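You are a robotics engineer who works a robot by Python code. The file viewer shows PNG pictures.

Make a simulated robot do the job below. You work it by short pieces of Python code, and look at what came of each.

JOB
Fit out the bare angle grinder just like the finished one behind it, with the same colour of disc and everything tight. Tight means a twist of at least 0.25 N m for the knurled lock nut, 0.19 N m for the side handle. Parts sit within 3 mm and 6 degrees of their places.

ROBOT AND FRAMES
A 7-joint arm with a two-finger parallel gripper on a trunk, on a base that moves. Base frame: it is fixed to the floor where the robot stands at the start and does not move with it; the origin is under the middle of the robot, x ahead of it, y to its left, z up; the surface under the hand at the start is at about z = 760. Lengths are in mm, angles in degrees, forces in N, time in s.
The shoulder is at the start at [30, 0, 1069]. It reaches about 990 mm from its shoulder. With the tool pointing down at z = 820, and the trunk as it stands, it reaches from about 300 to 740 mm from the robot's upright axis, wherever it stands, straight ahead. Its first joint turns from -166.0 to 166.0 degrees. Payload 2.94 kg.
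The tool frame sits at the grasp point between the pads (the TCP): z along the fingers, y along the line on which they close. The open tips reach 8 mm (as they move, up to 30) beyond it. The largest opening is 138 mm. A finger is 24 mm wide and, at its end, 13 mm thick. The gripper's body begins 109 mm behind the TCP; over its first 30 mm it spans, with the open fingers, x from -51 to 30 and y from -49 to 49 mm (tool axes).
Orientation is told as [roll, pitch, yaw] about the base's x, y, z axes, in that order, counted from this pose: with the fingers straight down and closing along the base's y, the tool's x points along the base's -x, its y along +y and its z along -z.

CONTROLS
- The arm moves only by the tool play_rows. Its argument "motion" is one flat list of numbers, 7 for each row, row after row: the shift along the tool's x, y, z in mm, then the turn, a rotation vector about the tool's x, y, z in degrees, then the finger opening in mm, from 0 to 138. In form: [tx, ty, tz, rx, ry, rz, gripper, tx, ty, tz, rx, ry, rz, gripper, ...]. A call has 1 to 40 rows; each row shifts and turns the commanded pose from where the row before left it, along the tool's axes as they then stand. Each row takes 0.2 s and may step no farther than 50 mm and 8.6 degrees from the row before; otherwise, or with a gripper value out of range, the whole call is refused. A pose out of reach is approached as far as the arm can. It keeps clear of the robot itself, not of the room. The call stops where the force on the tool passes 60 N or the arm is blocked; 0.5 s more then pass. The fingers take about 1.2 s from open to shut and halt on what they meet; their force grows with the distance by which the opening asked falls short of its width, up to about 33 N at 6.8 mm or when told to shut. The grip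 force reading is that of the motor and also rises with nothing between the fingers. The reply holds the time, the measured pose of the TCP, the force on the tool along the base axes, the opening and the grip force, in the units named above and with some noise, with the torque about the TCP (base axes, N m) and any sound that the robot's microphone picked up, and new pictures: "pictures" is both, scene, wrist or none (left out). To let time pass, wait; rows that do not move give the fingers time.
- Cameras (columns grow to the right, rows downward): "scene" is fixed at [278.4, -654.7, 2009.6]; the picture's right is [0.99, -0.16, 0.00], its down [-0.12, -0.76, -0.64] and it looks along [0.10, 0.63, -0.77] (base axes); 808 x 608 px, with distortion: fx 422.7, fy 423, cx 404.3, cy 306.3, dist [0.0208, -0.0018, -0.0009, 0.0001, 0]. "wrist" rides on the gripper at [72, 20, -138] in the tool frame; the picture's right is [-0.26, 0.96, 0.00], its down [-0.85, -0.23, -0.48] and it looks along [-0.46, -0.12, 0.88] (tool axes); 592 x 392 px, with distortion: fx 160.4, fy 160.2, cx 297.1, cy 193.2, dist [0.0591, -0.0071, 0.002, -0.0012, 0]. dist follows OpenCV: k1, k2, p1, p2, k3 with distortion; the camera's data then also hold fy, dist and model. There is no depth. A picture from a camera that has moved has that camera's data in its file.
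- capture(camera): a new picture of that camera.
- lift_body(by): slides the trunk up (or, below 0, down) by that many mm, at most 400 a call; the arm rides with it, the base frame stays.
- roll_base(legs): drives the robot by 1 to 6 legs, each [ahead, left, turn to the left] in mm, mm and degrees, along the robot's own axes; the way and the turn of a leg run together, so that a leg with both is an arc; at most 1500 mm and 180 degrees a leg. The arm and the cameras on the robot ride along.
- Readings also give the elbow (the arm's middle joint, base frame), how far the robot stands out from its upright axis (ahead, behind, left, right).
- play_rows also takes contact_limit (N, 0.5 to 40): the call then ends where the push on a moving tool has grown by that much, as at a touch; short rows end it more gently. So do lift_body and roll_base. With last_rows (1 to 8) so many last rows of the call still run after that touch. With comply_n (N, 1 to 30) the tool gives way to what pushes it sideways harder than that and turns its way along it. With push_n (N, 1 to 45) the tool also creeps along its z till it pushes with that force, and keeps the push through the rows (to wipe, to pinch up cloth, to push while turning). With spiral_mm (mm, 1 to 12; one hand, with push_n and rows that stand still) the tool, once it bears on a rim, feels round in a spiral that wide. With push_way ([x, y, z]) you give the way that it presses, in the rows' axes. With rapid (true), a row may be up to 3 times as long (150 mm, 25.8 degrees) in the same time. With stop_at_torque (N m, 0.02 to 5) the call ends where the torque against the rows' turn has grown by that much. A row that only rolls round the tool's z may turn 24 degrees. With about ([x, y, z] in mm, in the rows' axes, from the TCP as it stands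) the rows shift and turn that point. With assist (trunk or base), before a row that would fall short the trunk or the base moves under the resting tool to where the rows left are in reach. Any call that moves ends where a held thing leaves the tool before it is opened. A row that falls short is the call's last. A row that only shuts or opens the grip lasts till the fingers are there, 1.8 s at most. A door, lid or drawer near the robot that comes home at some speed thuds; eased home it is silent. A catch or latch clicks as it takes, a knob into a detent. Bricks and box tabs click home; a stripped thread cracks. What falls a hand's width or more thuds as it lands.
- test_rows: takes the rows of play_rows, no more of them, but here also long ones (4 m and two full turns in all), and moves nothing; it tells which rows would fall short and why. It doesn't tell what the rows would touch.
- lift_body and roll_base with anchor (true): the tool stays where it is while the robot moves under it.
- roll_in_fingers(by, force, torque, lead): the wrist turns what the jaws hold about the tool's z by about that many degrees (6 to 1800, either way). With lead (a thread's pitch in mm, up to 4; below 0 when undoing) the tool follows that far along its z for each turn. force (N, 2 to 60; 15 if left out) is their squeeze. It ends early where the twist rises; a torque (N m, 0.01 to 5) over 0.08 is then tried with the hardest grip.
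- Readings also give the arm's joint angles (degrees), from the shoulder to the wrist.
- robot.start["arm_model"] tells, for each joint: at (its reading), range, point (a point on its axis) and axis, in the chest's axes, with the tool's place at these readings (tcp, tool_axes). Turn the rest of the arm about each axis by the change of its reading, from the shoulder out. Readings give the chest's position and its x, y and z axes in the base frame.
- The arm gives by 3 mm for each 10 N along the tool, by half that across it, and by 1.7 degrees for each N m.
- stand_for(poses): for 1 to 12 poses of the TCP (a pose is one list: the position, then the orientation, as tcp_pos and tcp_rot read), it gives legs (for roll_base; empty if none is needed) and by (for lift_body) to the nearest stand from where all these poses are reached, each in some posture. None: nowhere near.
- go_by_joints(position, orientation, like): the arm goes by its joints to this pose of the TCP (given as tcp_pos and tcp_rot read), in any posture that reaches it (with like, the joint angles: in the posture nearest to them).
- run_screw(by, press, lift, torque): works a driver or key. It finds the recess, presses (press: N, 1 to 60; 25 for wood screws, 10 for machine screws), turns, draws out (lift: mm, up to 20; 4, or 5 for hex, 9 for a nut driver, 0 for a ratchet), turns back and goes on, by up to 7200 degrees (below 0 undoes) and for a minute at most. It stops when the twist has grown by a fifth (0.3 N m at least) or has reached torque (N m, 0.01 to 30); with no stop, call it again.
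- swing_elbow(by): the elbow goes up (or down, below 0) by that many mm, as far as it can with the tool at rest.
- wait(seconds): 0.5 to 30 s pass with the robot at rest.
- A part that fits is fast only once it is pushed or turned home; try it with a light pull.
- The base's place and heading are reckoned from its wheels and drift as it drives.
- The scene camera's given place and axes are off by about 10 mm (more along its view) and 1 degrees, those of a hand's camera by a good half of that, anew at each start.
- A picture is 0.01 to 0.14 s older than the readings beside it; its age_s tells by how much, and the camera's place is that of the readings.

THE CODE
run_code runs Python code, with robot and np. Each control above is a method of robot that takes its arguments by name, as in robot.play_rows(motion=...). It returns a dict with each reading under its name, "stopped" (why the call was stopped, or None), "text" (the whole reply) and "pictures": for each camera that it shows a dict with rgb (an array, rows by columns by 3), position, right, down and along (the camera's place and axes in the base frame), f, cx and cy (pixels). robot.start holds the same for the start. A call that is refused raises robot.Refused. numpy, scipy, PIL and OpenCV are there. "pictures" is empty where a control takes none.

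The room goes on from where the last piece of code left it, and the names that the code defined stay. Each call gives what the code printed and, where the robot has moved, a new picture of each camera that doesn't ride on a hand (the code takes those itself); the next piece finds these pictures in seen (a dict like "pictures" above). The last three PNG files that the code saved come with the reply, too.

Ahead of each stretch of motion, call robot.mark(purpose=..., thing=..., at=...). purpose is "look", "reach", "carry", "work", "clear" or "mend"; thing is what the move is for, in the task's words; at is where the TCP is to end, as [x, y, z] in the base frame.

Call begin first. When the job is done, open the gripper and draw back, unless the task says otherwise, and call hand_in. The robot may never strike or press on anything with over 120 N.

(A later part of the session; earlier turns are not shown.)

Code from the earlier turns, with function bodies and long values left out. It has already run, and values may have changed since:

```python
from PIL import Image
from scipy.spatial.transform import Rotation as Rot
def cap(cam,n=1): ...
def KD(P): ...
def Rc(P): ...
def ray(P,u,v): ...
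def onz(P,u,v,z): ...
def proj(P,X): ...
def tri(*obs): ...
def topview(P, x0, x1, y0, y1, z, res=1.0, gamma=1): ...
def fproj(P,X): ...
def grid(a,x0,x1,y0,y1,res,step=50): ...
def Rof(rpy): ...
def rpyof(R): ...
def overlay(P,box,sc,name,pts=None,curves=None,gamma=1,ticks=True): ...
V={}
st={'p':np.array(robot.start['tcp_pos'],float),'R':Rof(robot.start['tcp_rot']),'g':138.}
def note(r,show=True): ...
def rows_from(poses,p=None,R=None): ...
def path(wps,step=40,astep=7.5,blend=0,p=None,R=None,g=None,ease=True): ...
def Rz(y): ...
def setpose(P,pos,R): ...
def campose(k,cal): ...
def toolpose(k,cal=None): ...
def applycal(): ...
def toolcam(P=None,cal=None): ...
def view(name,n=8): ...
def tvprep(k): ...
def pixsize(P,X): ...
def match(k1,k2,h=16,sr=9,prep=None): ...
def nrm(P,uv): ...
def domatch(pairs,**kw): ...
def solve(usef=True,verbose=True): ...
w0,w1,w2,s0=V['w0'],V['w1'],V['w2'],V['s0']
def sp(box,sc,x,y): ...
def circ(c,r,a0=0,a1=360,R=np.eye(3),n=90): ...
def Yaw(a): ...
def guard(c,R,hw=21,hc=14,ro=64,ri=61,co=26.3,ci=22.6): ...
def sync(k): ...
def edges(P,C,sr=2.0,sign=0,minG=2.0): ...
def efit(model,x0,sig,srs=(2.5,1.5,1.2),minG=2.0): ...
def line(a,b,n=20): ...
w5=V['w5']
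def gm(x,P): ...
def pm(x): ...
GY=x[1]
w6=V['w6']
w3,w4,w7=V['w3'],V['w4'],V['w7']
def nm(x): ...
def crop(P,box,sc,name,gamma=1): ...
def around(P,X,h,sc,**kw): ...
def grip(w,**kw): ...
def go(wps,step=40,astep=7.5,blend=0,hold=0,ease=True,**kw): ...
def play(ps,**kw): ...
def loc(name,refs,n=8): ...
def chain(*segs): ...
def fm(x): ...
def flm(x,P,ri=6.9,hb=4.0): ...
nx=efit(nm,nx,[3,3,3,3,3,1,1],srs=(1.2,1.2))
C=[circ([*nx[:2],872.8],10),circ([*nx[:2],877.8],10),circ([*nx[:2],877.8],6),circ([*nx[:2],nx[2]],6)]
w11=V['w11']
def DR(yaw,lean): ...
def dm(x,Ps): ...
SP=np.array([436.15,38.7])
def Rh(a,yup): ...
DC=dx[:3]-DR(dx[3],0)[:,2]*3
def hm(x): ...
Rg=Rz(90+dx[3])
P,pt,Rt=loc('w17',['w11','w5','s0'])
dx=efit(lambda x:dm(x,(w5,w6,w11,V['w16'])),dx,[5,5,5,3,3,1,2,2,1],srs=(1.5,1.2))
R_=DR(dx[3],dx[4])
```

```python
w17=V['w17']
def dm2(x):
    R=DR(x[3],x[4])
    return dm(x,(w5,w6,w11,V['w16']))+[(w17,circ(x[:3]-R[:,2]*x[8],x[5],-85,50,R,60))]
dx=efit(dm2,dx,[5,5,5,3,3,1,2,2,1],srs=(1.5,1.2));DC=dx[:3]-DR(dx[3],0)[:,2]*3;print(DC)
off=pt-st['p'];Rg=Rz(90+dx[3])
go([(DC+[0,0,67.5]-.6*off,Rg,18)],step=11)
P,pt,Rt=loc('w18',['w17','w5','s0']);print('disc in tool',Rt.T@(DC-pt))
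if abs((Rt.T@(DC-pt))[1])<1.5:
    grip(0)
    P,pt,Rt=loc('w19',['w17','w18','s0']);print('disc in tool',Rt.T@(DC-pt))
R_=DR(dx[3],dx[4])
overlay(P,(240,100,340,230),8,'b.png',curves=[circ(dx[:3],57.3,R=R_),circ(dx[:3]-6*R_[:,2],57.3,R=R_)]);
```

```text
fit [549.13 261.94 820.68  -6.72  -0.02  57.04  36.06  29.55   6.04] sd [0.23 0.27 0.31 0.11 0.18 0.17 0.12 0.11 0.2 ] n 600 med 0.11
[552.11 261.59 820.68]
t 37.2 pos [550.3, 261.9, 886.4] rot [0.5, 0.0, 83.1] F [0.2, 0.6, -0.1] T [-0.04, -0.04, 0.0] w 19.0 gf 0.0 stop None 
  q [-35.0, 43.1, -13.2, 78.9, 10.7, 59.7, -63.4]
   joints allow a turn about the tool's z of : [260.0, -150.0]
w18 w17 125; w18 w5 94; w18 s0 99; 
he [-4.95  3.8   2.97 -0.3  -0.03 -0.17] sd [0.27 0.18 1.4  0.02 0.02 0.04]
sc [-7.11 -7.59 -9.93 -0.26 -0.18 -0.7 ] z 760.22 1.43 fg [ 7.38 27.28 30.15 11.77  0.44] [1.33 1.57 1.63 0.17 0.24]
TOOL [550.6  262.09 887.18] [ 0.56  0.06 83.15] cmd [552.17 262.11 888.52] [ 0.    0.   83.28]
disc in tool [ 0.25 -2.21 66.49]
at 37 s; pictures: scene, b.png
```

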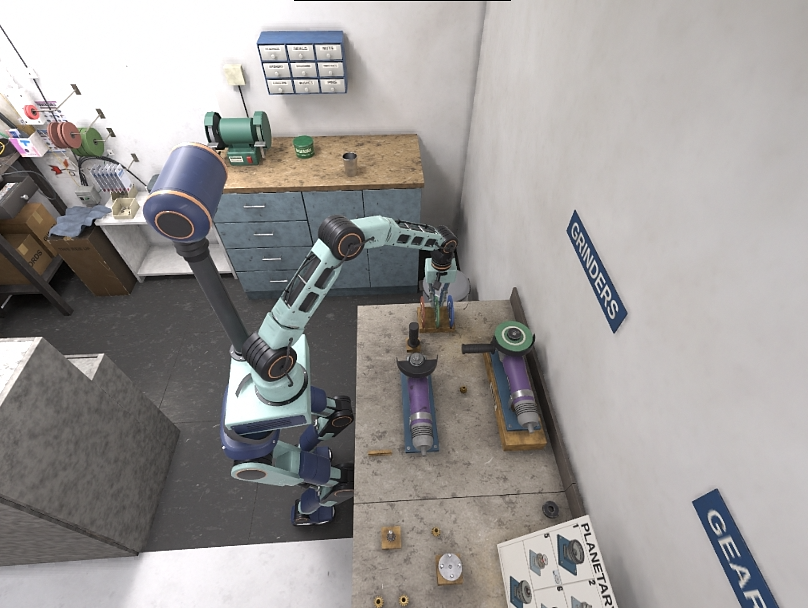

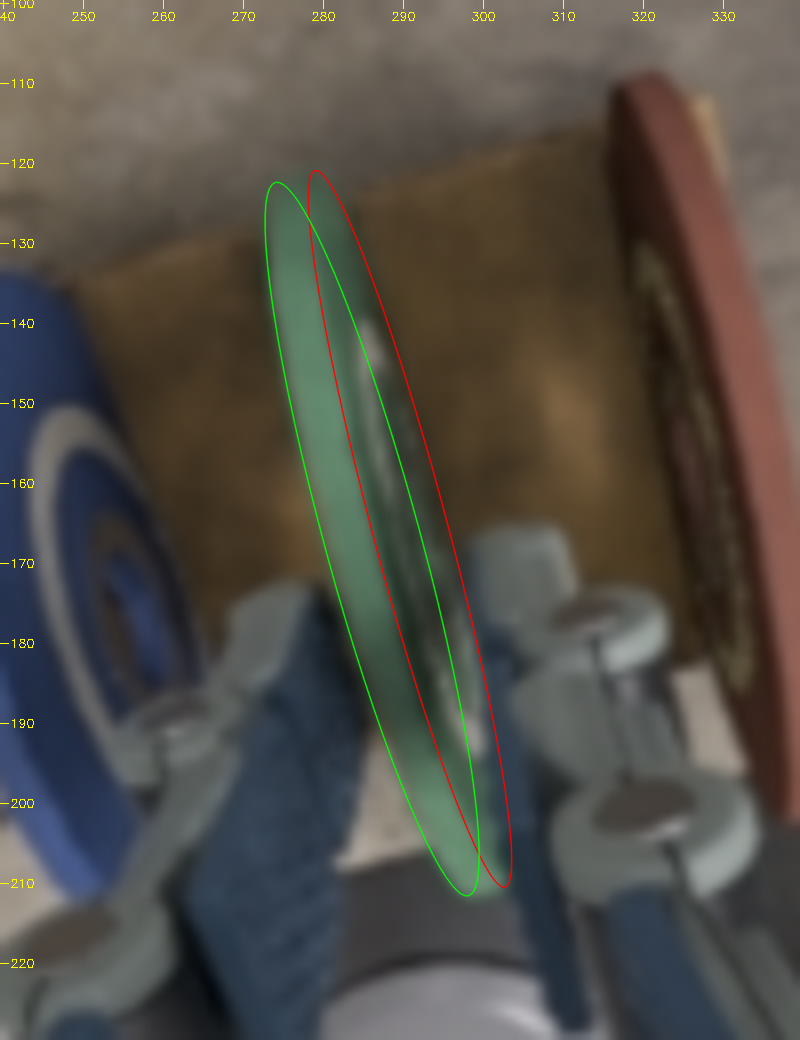

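```python
p1=st['p']-1.2*st['R'][:,1]+[0,0,.3]
play([(p1,st['R'],14),(p1,st['R'],0)])
P,pt,Rt=loc('w19',['w17','w18','s0']);print('disc in tool',Rt.T@(DC-pt))
overlay(P,(240,100,340,230),8,'b.png',curves=[circ(dx[:3],57.3,R=R_),circ(dx[:3]-6*R_[:,2],57.3,R=R_)]);
```

```text
t 37.8 pos [552.1, 262.5, 886.2] rot [0.5, 0.0, 83.1] F [-0.2, -1.0, 0.1] T [-0.03, -0.02, -0.01] w 6.0 gf 32.8 stop None 
  q [-35.0, 43.3, -13.2, 78.5, 10.6, 59.8, -63.3]
   joints allow a turn about the tool's z of : [260.0, -150.0]
w19 w17 123; w19 w18 123; w19 s0 98; 
he [-5.09  3.81  3.16 -0.3  -0.03 -0.15] sd [0.25 0.18 1.4  0.02 0.02 0.04]
sc [ -7.12  -7.61 -10.02  -0.26  -0.18  -0.71] z 760.02 1.42 fg [ 7.36 27.17 30.01 11.75  0.37] [1.33 1.56 1.62 0.17 0.23]
TOOL [551.99 262.86 887.22] [ 0.51  0.08 83.16] cmd [553.36 261.97 888.82] [ 0.    0.   83.28]
disc in tool [ 1.15 -0.86 66.53]
at 38 s; pictures: scene, b.png
```

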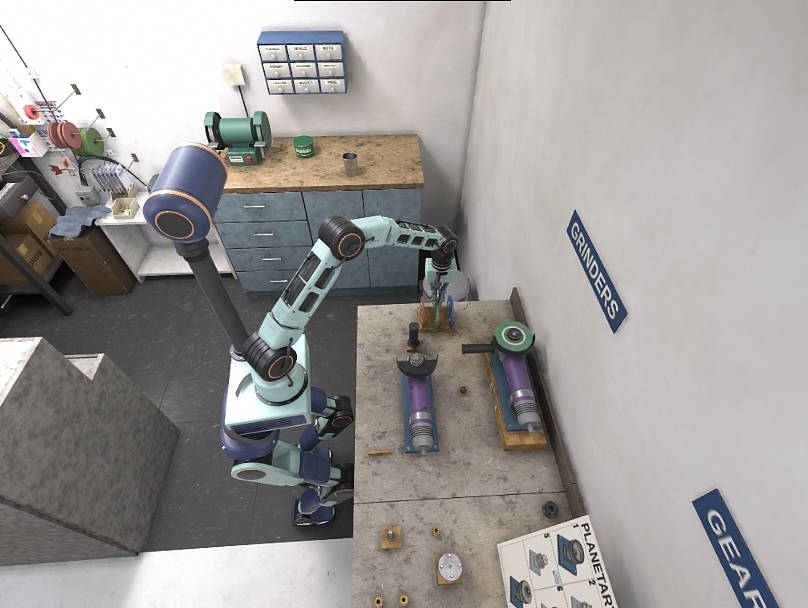

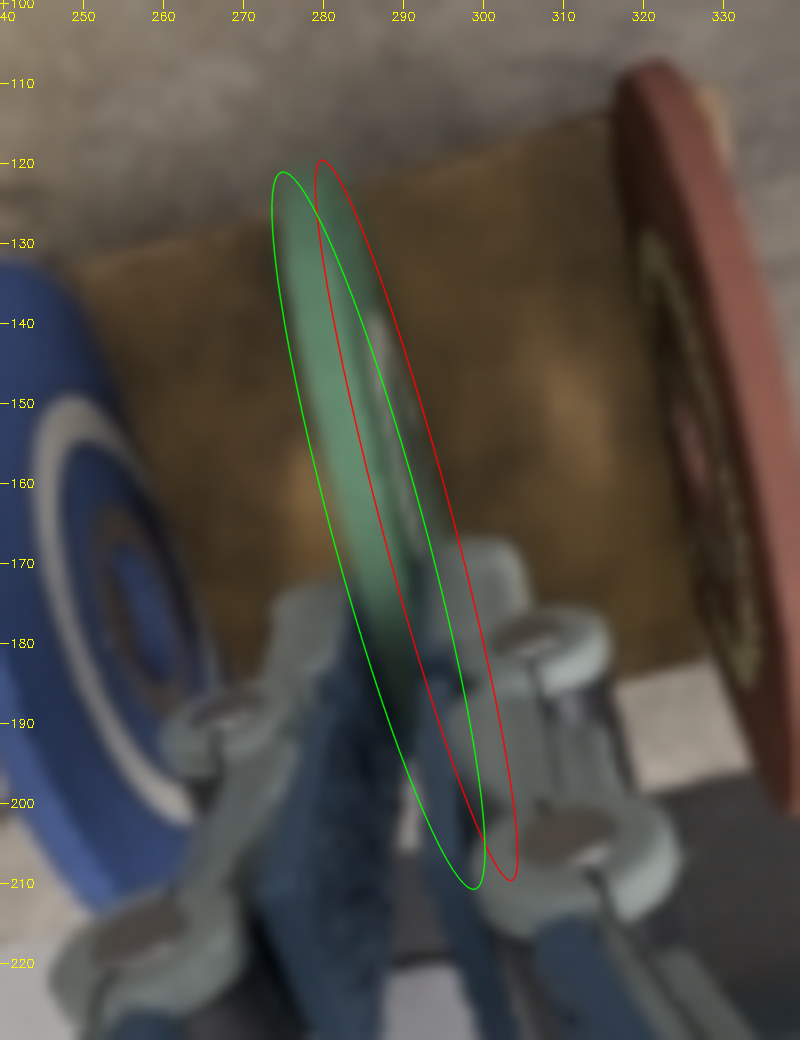

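```python
din=np.array([1.0,0,66.5]);Rp=Rh(-48,-1)
c0=st['p']+st['R']@din;Rg=st['R'].copy()
def viaobj(ps,o): return [(c-R@o,R,g) for c,R,g in ps]
ps=path([(c0+[0,0,36],Rg,0)],p=c0,step=14,ease=False)
ps+=path([(c0+[0,0,135],Rg,0),([*SP,950],Rp,0)],p=ps[-1][0],R=Rg,step=30,astep=6.5,blend=25)
ps+=path([([*SP,914],Rp,0)],p=ps[-1][0],R=Rp,step=12)
ps=viaobj(ps,din);print(len(ps))
t=robot.test_rows(motion=rows_from(ps))['text'];print(t)
if t.startswith('every'):
    robot.mark(purpose='carry',thing='green disc',at=list(np.r_[SP,887.7]-Rp@din))
    play(ps)
    P,pt,Rt=loc('w20',['w11','w5','s0']);print('disc',pt+Rt@din)
    overlay(P,(0,0,592,392),2.5,'a.png');
    s1=view('s1',10);overlay(s1,(380,325,460,395),12,'b.png');
```

```text
27
every row is in reach
t 43.6 pos [392.5, 88.8, 913.7] rot [-89.5, 0.3, 41.9] F [0.3, 0.4, -1.6] T [0.08, 0.08, 0.02] w 6.0 gf 33.1 stop None 
  q [-94.0, 62.1, -37.1, 127.5, -54.4, 60.5, 74.4]
   joints allow a turn about the tool's z of : [70.0, -260.0]
w20 w11 17; w20 w5 23; w20 s0 28; 
he [-5.18  3.71  3.68 -0.31 -0.03 -0.16] sd [0.24 0.17 0.39 0.02 0.02 0.04]
sc [ -6.98  -7.77 -10.47  -0.26  -0.18  -0.7 ] z 759.46 0.38 fg [ 7.69 27.41 30.23 11.74  0.3 ] [0.64 1.   1.08 0.17 0.22]
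TOOL [392.35  89.24 913.31] [-89.39   0.41  41.95] cmd [392.4   88.79 914.  ] [-90.   0.  42.]
disc [436.05  39.11 912.61]
at 44 s; pictures: scene, a.png, b.png
```

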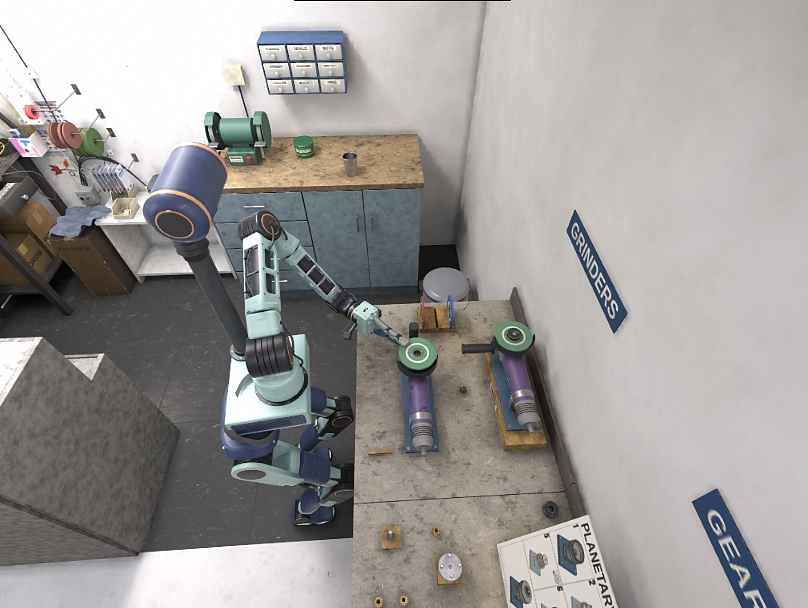

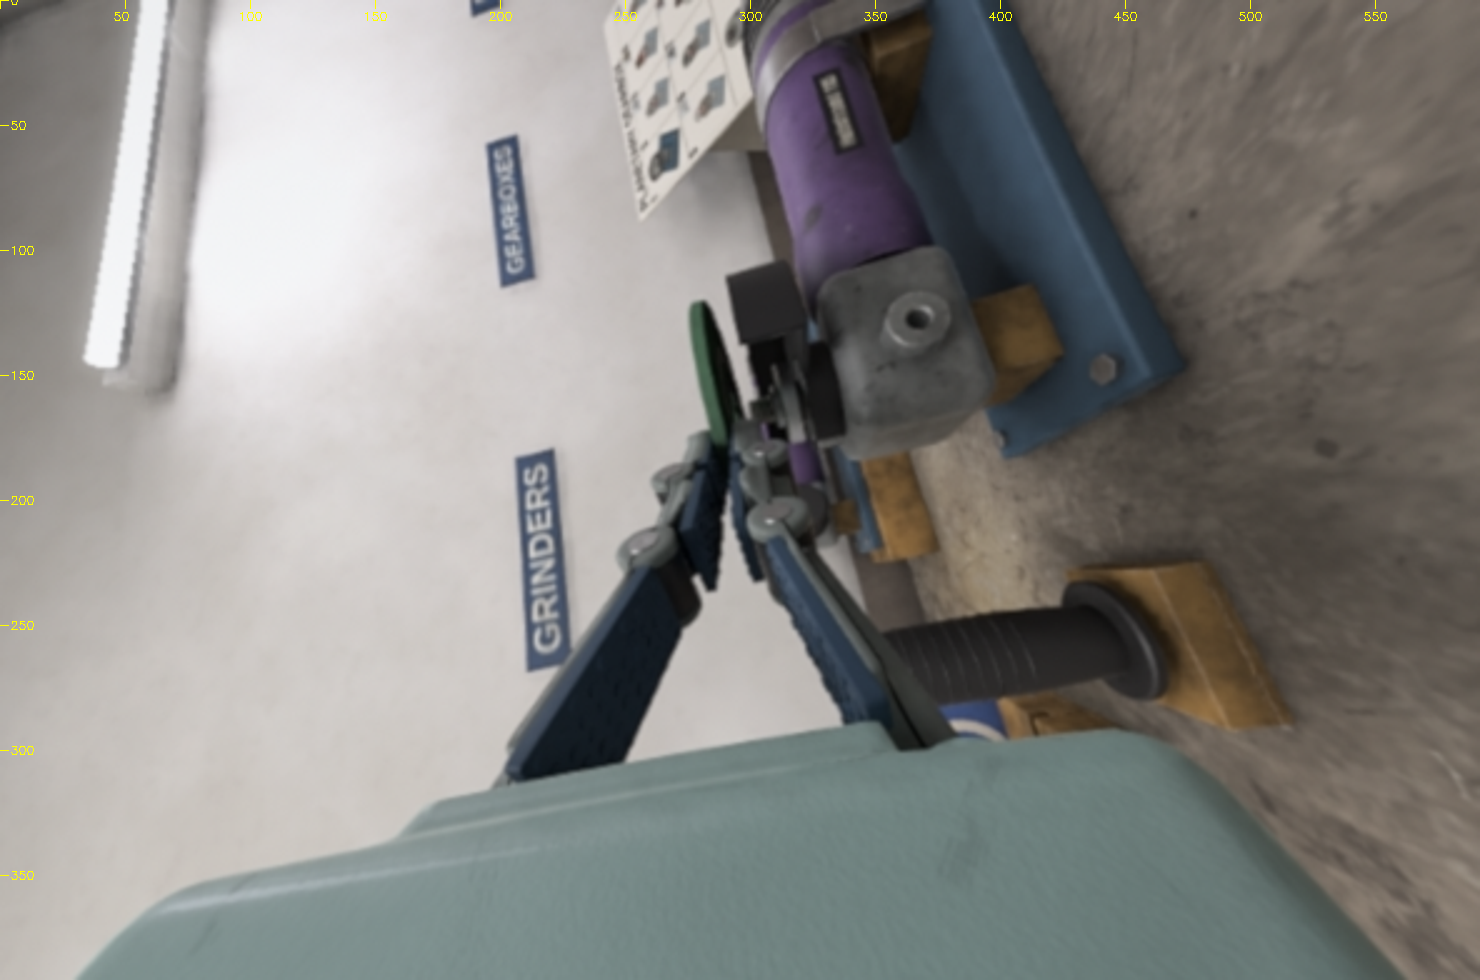

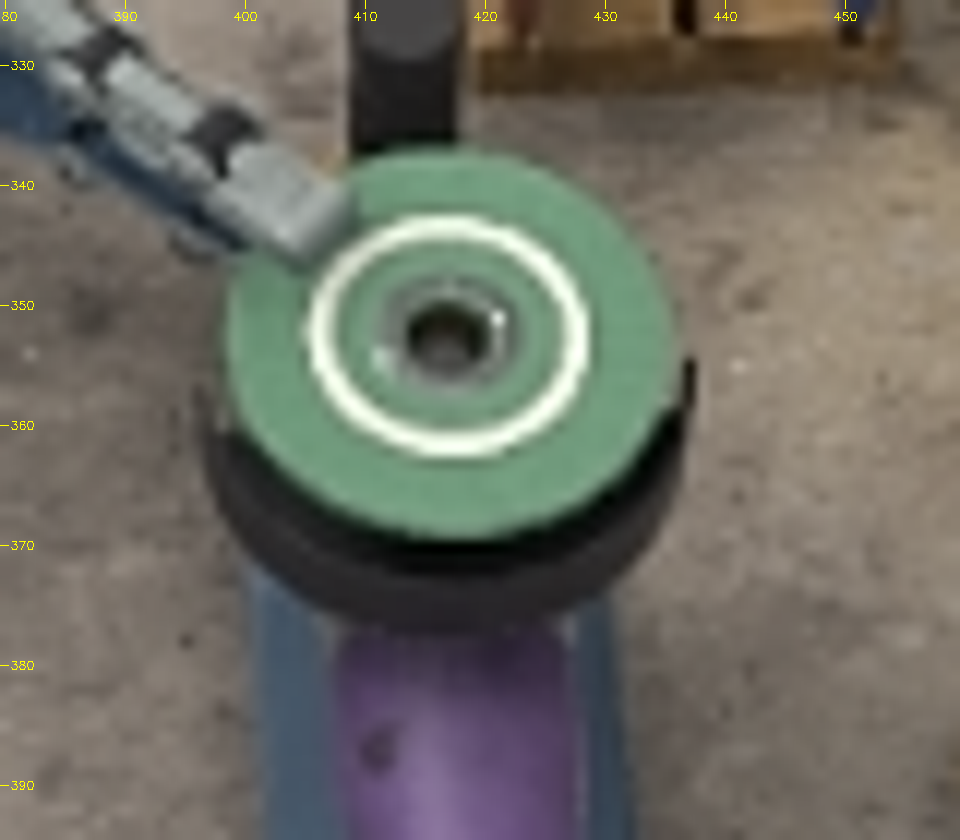

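```python
w20=V['w20']
def dfit(P,z,c0):
    return efit(lambda x:[(P,circ([*x[:2],z],x[2],170,440,n=60),1),(P,circ([*x[:2],z],x[3],170,440,n=60),-1),(P,circ([*x[:2],z],x[4],-160,60,n=60))],[*c0,36,29.5,57.3],[3,3,1,1,1],srs=(1.2,1.0))
dfit(s1,915.6,SP)
nx=efit(nm,nx,[3,3,3,3,3,1,1],srs=(1.2,1.2));p_,R_=toolpose('w16');print('flange top',p_+R_@[.35,.3,24.1])
Rp2=Rot.from_matrix(Rp@Rt.T);print(Rp2.as_rotvec(degrees=True));Rp2=Rot.from_rotvec(.7*Rp2.as_rotvec()).as_matrix()@Rp
c=st['p']+st['R']@din
play(viaobj(path([(c+[0,-.2,-19],Rp2,0)],p=c,step=7),din),contact_limit=5)
P,pt,Rt=loc('w21',['w20','w5','s0']);print('disc',pt+Rt@din)
s2=view('s2',10);x=dfit(s2,(pt+Rt@din)[2]+3,SP)
overlay(P,(260,100,350,210),9,'a.png',gamma=.6);
overlay(s2,(385,330,450,390),14,'b.png',curves=[circ([*SP,902],6)]);
```

```text
fit [436.44  37.74  35.68  29.79  58.13] sd [0.25 0.31 0.29 0.29 0.38] n 180 med 0.11
fit [436.8   39.35 901.94 872.07 858.53   5.89  21.54] sd [0.14 0.12 0.26 0.23 0.24 0.12 0.1 ] n 212 med 0.11
flange top [436.49  38.83 884.55]
[-0.18 -0.72  0.06]
t 45.0 pos [390.7, 90.3, 895.2] rot [-90.2, 0.3, 41.9] F [0.0, -0.3, -1.0] T [0.1, 0.08, -0.01] w 6.0 gf 32.5 stop None 
  q [-93.4, 65.8, -35.4, 125.6, -53.1, 60.5, 76.1]
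   joints allow a turn about the tool's z of : [70.0, -260.0]
w21 w20 46; w21 w5 22; w21 s0 28; 
he [-5.15  3.72  3.3  -0.31 -0.04 -0.17] sd [0.23 0.16 0.3  0.02 0.02 0.04]
sc [ -6.97  -7.72 -10.14  -0.26  -0.18  -0.7 ] z 759.88 0.29 fg [ 7.36 27.08 29.9  11.74  0.31] [0.6  0.96 1.05 0.17 0.22]
TOOL [390.74  90.01 894.3 ] [-90.17   0.2   41.9 ] cmd [392.36  88.56 894.51] [-90.43  -0.29  42.04]
disc [434.41  39.85 894.51]
fit [434.51  38.67  35.78  29.8   57.16] sd [0.24 0.29 0.28 0.28 0.32] n 177 med 0.1
at 45 s; pictures: scene, a.png, b.png
```

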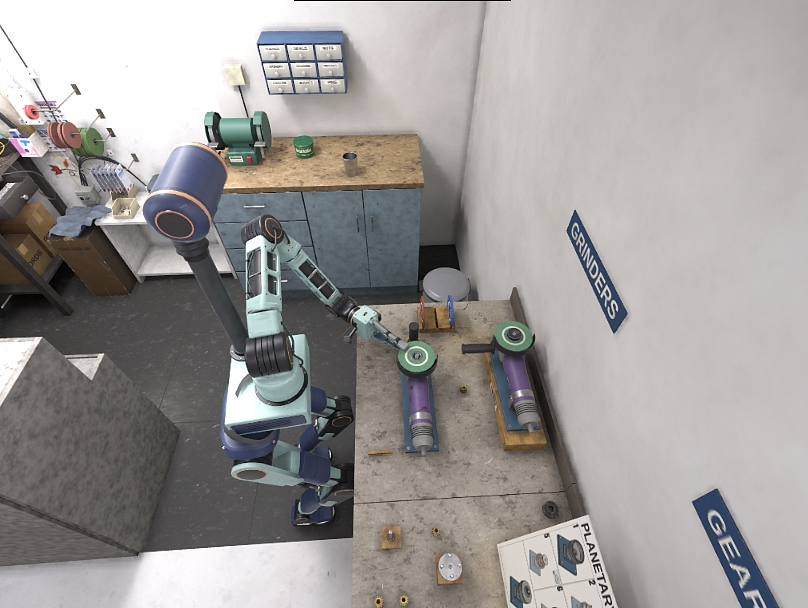

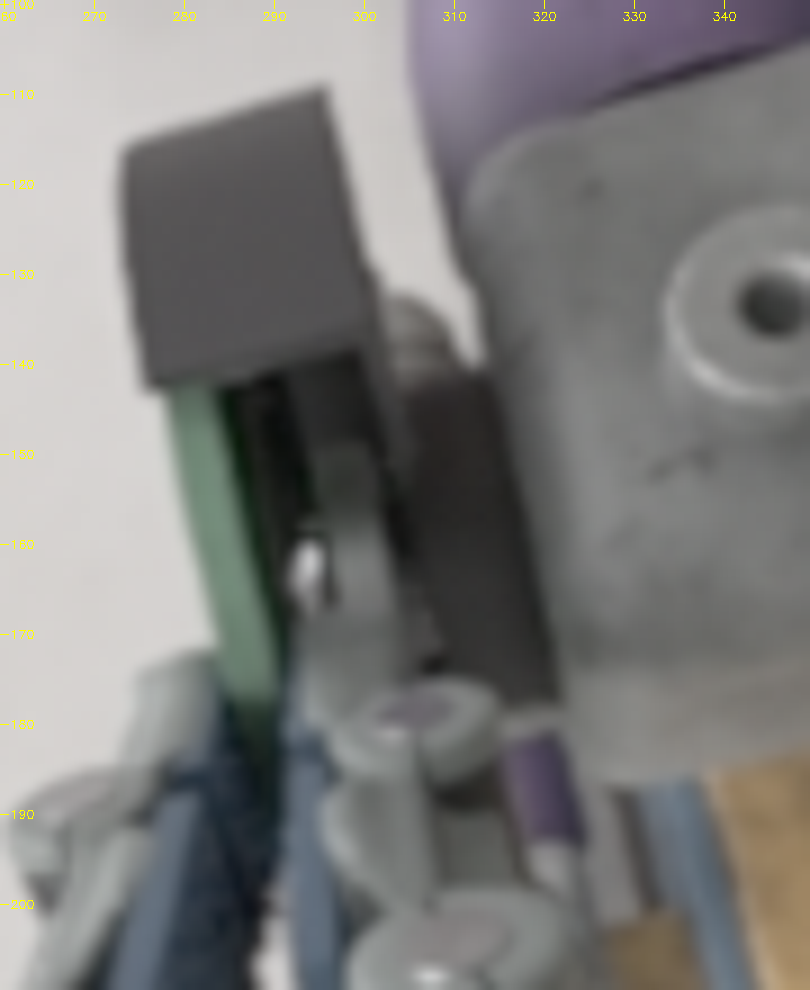

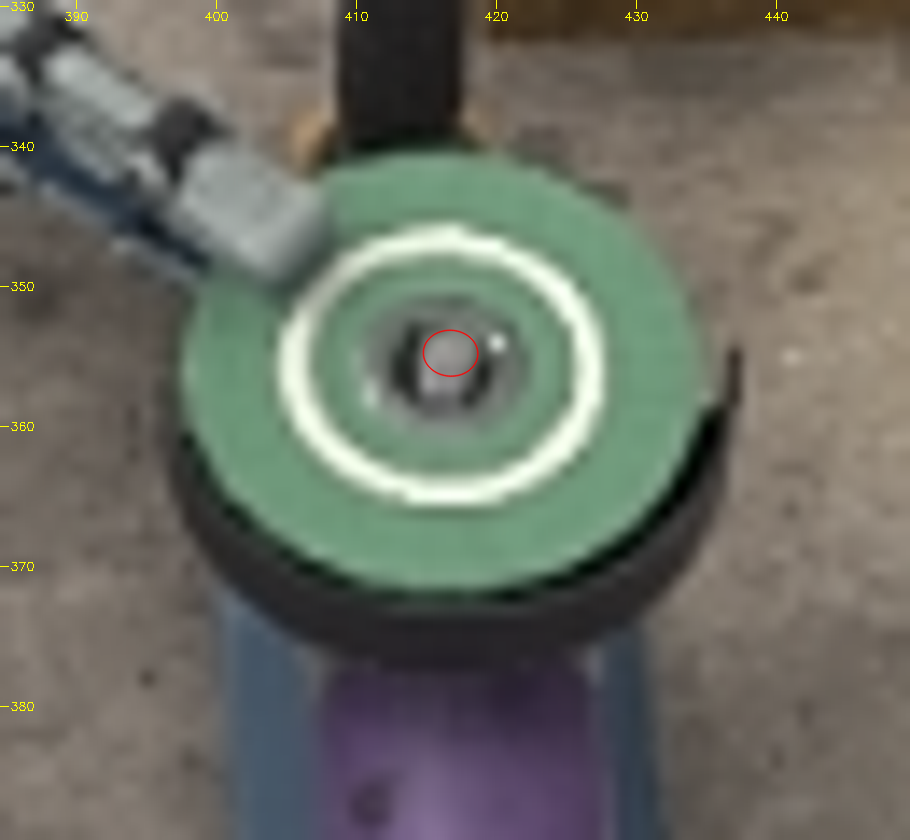

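```python
SP=np.array([436.4,38.8])
p0=st['p']+[1.5,-.5,0];Rk=st['R']
r=play([(p0+[0,0,-dz],Rk,0) for dz in (1,2)],contact_limit=4)
P,pt,Rt=loc('w22',['w20','w21','s0']);print('disc',pt+Rt@din)
s3=view('s3',10);x=dfit(s3,(pt+Rt@din)[2]+3,SP)
```

```text
t 45.8 pos [393.0, 86.5, 892.1] rot [-90.4, 0.2, 41.8] F [-1.2, 0.6, -0.8] T [0.02, 0.05, 0.03] w 6.0 gf 32.7 stop None 
  q [-93.0, 66.3, -35.4, 125.4, -53.3, 60.2, 76.3]
   joints allow a turn about the tool's z of : [70.0, -260.0]
w22 w20 47; w22 w21 54; w22 s0 28; 
he [-5.17  3.7   3.17 -0.31 -0.04 -0.17] sd [0.23 0.16 0.26 0.02 0.02 0.04]
sc [ -6.92  -7.73 -10.03  -0.26  -0.18  -0.7 ] z 760.02 0.24 fg [ 7.21 26.9  29.71 11.73  0.3 ] [0.59 0.95 1.03 0.17 0.22]
TOOL [393.    88.14 892.98] [-90.27   0.24  41.91] cmd [393.86  88.06 892.51] [-90.43  -0.29  42.04]
disc [436.68  37.99 893.29]
fit [436.92  36.87  35.79  29.91  57.07] sd [0.24 0.29 0.28 0.28 0.32] n 179 med 0.09
at 46 s; pictures: scene
```

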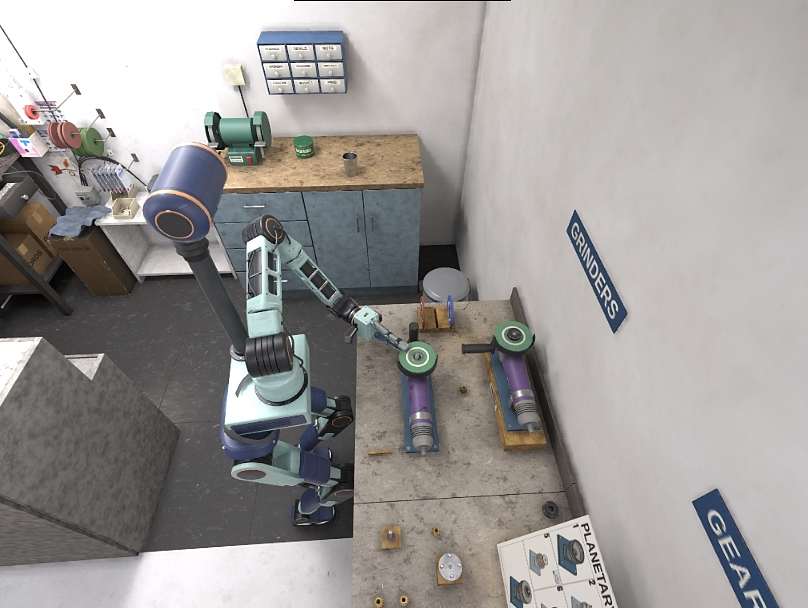

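```python
p0=st['p']+[-.2,.9,0];Rk=st['R']
r=play([(p0+[0,0,-dz],Rk,0) for dz in (.6,1.8,3,4.2,5.4,6.6,7.8,9)],contact_limit=4)
P,pt,Rt=loc('w23',['w20','w22','s0']);print('disc',pt+Rt@din)
s4=view('s4',10);x=dfit(s4,(pt+Rt@din)[2]+3,SP)
overlay(P,(260,100,350,210),9,'a.png',gamma=.6);
overlay(s4,(385,330,450,390),14,'b.png');
```

```text
t 47.5 pos [391.8, 90.2, 888.3] rot [-90.7, 0.1, 41.9] F [-0.7, -0.7, -0.7] T [0.01, -0.01, -0.04] w 6.0 gf 32.1 stop stopped in row 6: the force on the tool changed by as much as was asked; the commanded pose now lies on the row's line, as far along as the tool got 
  q [-93.0, 67.1, -35.0, 124.8, -52.9, 60.5, 76.6]
   joints allow a turn about the tool's z of : [80.0, -260.0]
   stopped in row 6 : the force on the tool changed by as much as was asked; the commanded pose now lies on the row's line, as far along as the tool got
w23 w20 46; w23 w22 49; w23 s0 32; 
he [-5.17  3.71  3.13 -0.31 -0.04 -0.18] sd [0.22 0.15 0.24 0.02 0.02 0.03]
sc [ -6.88  -7.71 -10.    -0.26  -0.18  -0.69] z 760.07 0.22 fg [ 7.18 26.87 29.68 11.73  0.31] [0.58 0.94 1.02 0.17 0.22]
TOOL [392.28  89.74 888.69] [-90.59   0.11  42.  ] cmd [391.8  90.2 888.3] [-90.7   0.1  41.9]
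disc [436.03  39.65 889.38]
fit [436.02  39.05  35.87  29.84  56.96] sd [0.24 0.29 0.29 0.28 0.32] n 177 med 0.09
at 47 s; pictures: scene, a.png, b.png
```

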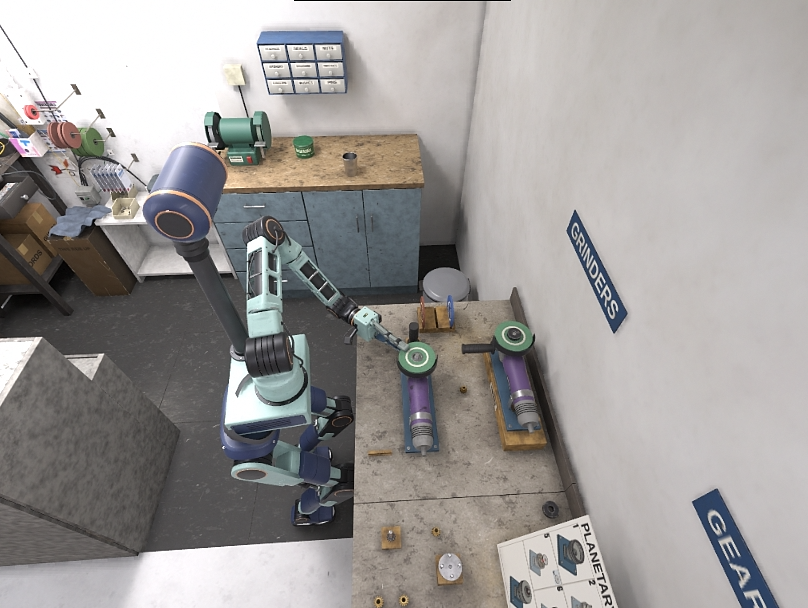

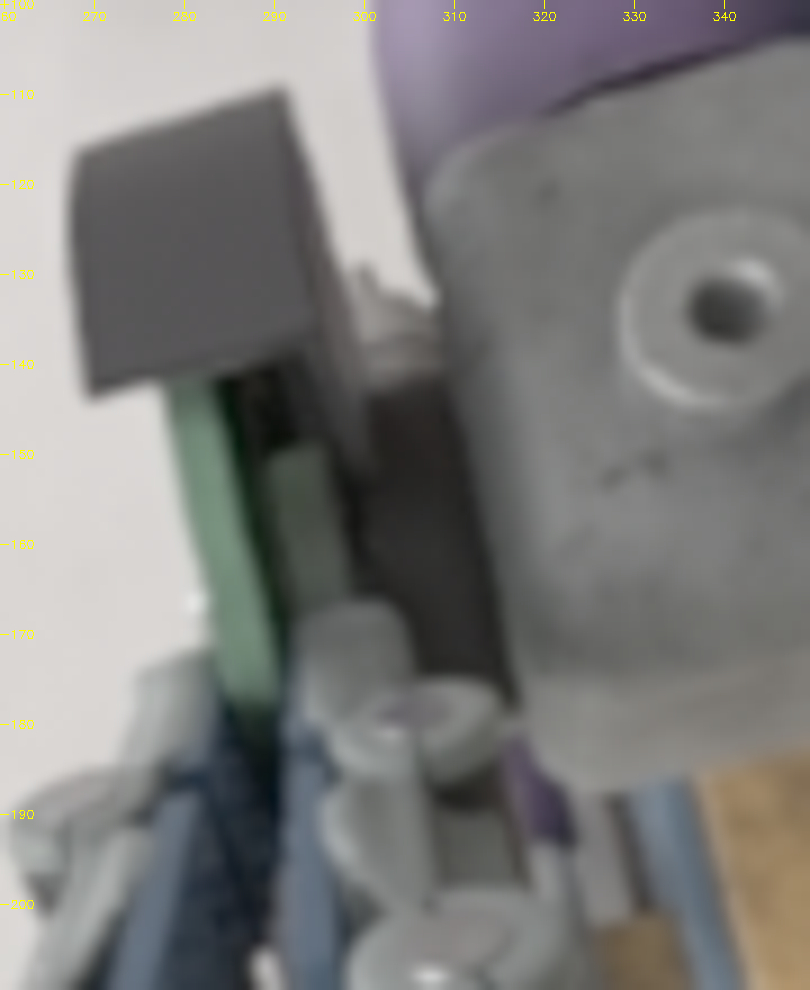

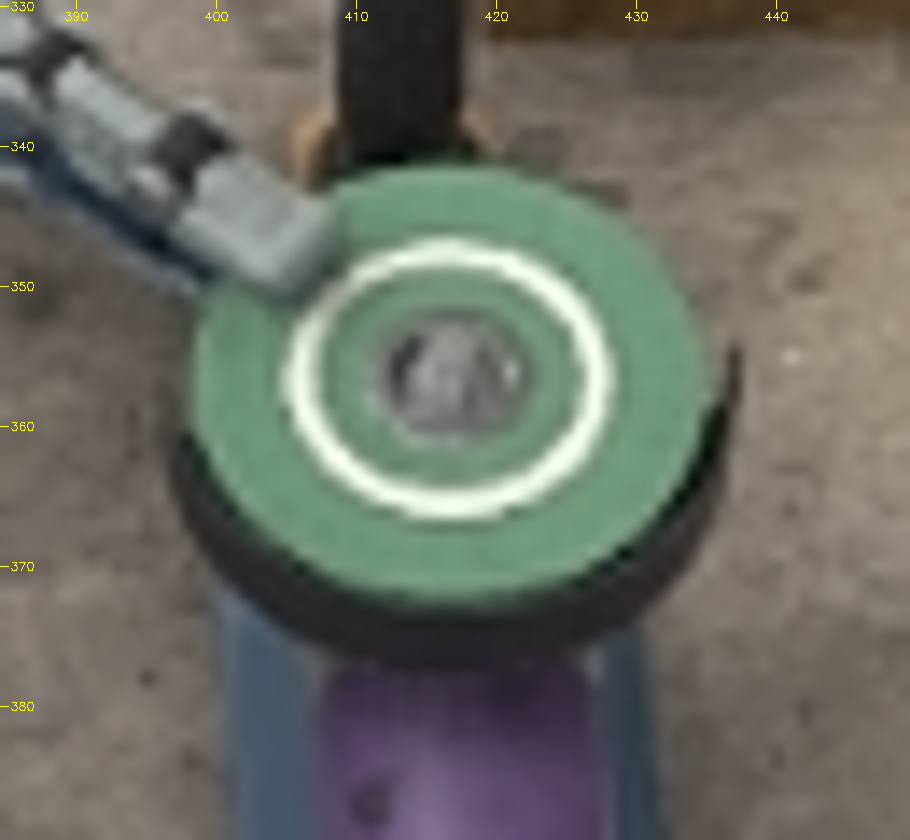

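```python
w21,w22,w23=V['w21'],V['w22'],V['w23']
x=efit(lambda x:sum([[(P,circ([*SP,x[0]],20.45,150,215,n=25)),(P,circ([*SP,x[1]],20.45,150,215,n=25))] for P in (w20,w21,w22,w23)],[]),[885,878],[2,2],srs=(1.5,1.2),minG=1)
zf=x
def dmt(x,k):
    p_,R_=toolpose(k);Rd=R_@Rot.from_euler('xz',x[3:5],degrees=True).as_matrix()@np.array([[1,0,0],[0,0,-1],[0,1,0]]);c=p_+R_@x[:3]
    return [(V[k],circ(c+3*Rd[:,2],57.3,-70,-25 if k!='w20' else 5,Rd,30)),(V[k],circ(c-3*Rd[:,2],57.3,-65,-25 if k!='w20' else 5,Rd,30))]
for k in ('w20','w22','w23'):
    x=efit(lambda x:dmt(x,k),[1,0,66.5,0,0],[.3,2,.3,1,1],srs=(1.5,1.2),minG=1)
c=pt+Rt@din
C=[circ([*SP,zf[0]],20.45),circ([*SP,zf[1]],20.45),circ(c-[0,0,3],57.3),circ(c+[0,0,3],57.3),circ([*SP,902.4],5.9)]
Image.fromarray(np.hstack([overlay(P,(270,130,320,190),16,'/tmp/t.bmp',gamma=.45,curves=cc) for P,cc in ((w23,None),(w23,C))])).save('a.png')
```

```text
fit [886.2  878.53] sd [0.1  0.12] n 184 med 0.3
fit [ 0.8   0.89 66.52 -0.3   0.03] sd [0.23 0.82 0.3  0.62 0.69] n 57 med 0.2
fit [ 1.01  0.38 66.52  0.58 -0.55] sd [0.3  0.89 0.3  0.82 0.75] n 42 med 0.28
fit [ 0.99  0.65 66.52  0.05  0.05] sd [0.3  0.89 0.3  0.85 0.78] n 36 med 0.21
at 47 s; pictures: a.png
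```

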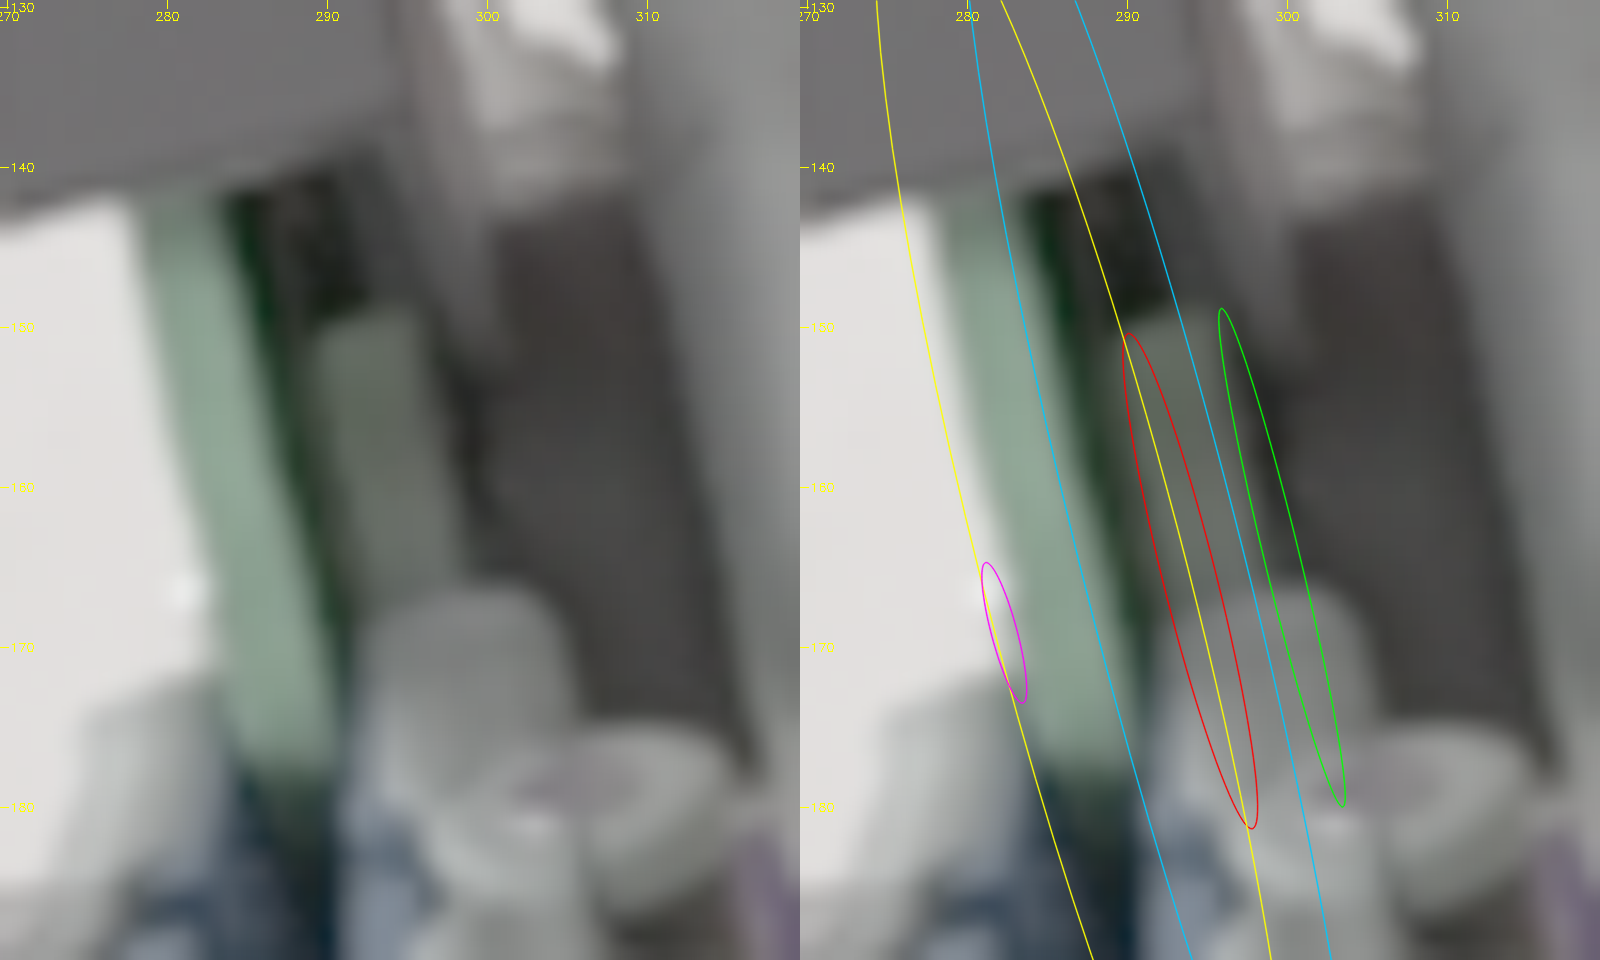

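```python
def num(x):
    return [(P,circ(x[:3],x[3],a0,a1,n=25),-1) for P,a0,a1 in ((s0,-10,110),(w0,-90,60),(w11,-150,-20),(w5,-150,-40),(w6,-150,-40))]+[(P,circ([x[0],x[1],761],x[3],a0,a1,n=25),-1) for P,a0,a1 in ((s0,150,280),(w0,100,230),(w11,70,200),(w5,70,200))]
nux=efit(num,[722,-420,772,21],[6,6,3,1.5])
overlay(w0,(150,0,520,170),4,'a.png',gamma=.6);
overlay(s4,(200,340,400,608),4.5,'b.png',gamma=.6);
Rhd=Rh(GY,-1)
poses=[[*nux[:2],792,0,0,-6],[*SP,925,0,0,-6],[450,167,885,0,0,83],[285,57,830,*rpyof(Rhd)],[250,61,830,*rpyof(Rhd)]]
print(robot.stand_for(poses=[[float(v) for v in p] for p in poses])['text'])
print(robot.stand_for(poses=[[float(v) for v in p] for p in poses[3:]])['text'])
print(st['last']['text'])
```

```text
fit [ 718.16 -421.29  772.27   20.46] sd [0.39 0.34 0.46 0.3 ] n 225 med 0.1
legs: None
by: None
legs: [[-75.0, -150.0, 0.0]]
by: 0.0
time: 47.5
tcp_pos: [391.8, 90.2, 888.3]
tcp_rot: [-90.7, 0.1, 41.9]
force: [-0.7, -0.7, -0.7]
torque: [0.01, -0.01, -0.04]
grip_width: 6.0
gripper_force: 32.1
joint angles: [-93.0, 67.1, -35.0, 124.8, -52.9, 60.5, 76.6]
elbow: [32.5, 341.0, 1183.7]
joints allow a turn about the tool's z of: [80.0, -260.0]
trunk travel left (down, up): [-290.0, 164.0]
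robot x, y, heading: [-0.5, 2.8, 0.0]
stands out: [420.0, 283.0, 405.0, 283.0]
chest position: [0.2, 0.0, 1069.9]
chest axes: [[1.0, 0.0, 0.0], [0.0, 1.0, 0.0], [0.0, 0.0, 1.0]]
stopped in row 6: the force on the tool changed by as much as was asked; the commanded pose now lies on the row's line, as far along as the tool got
at 47 s; pictures: scene, a.png, b.png
```

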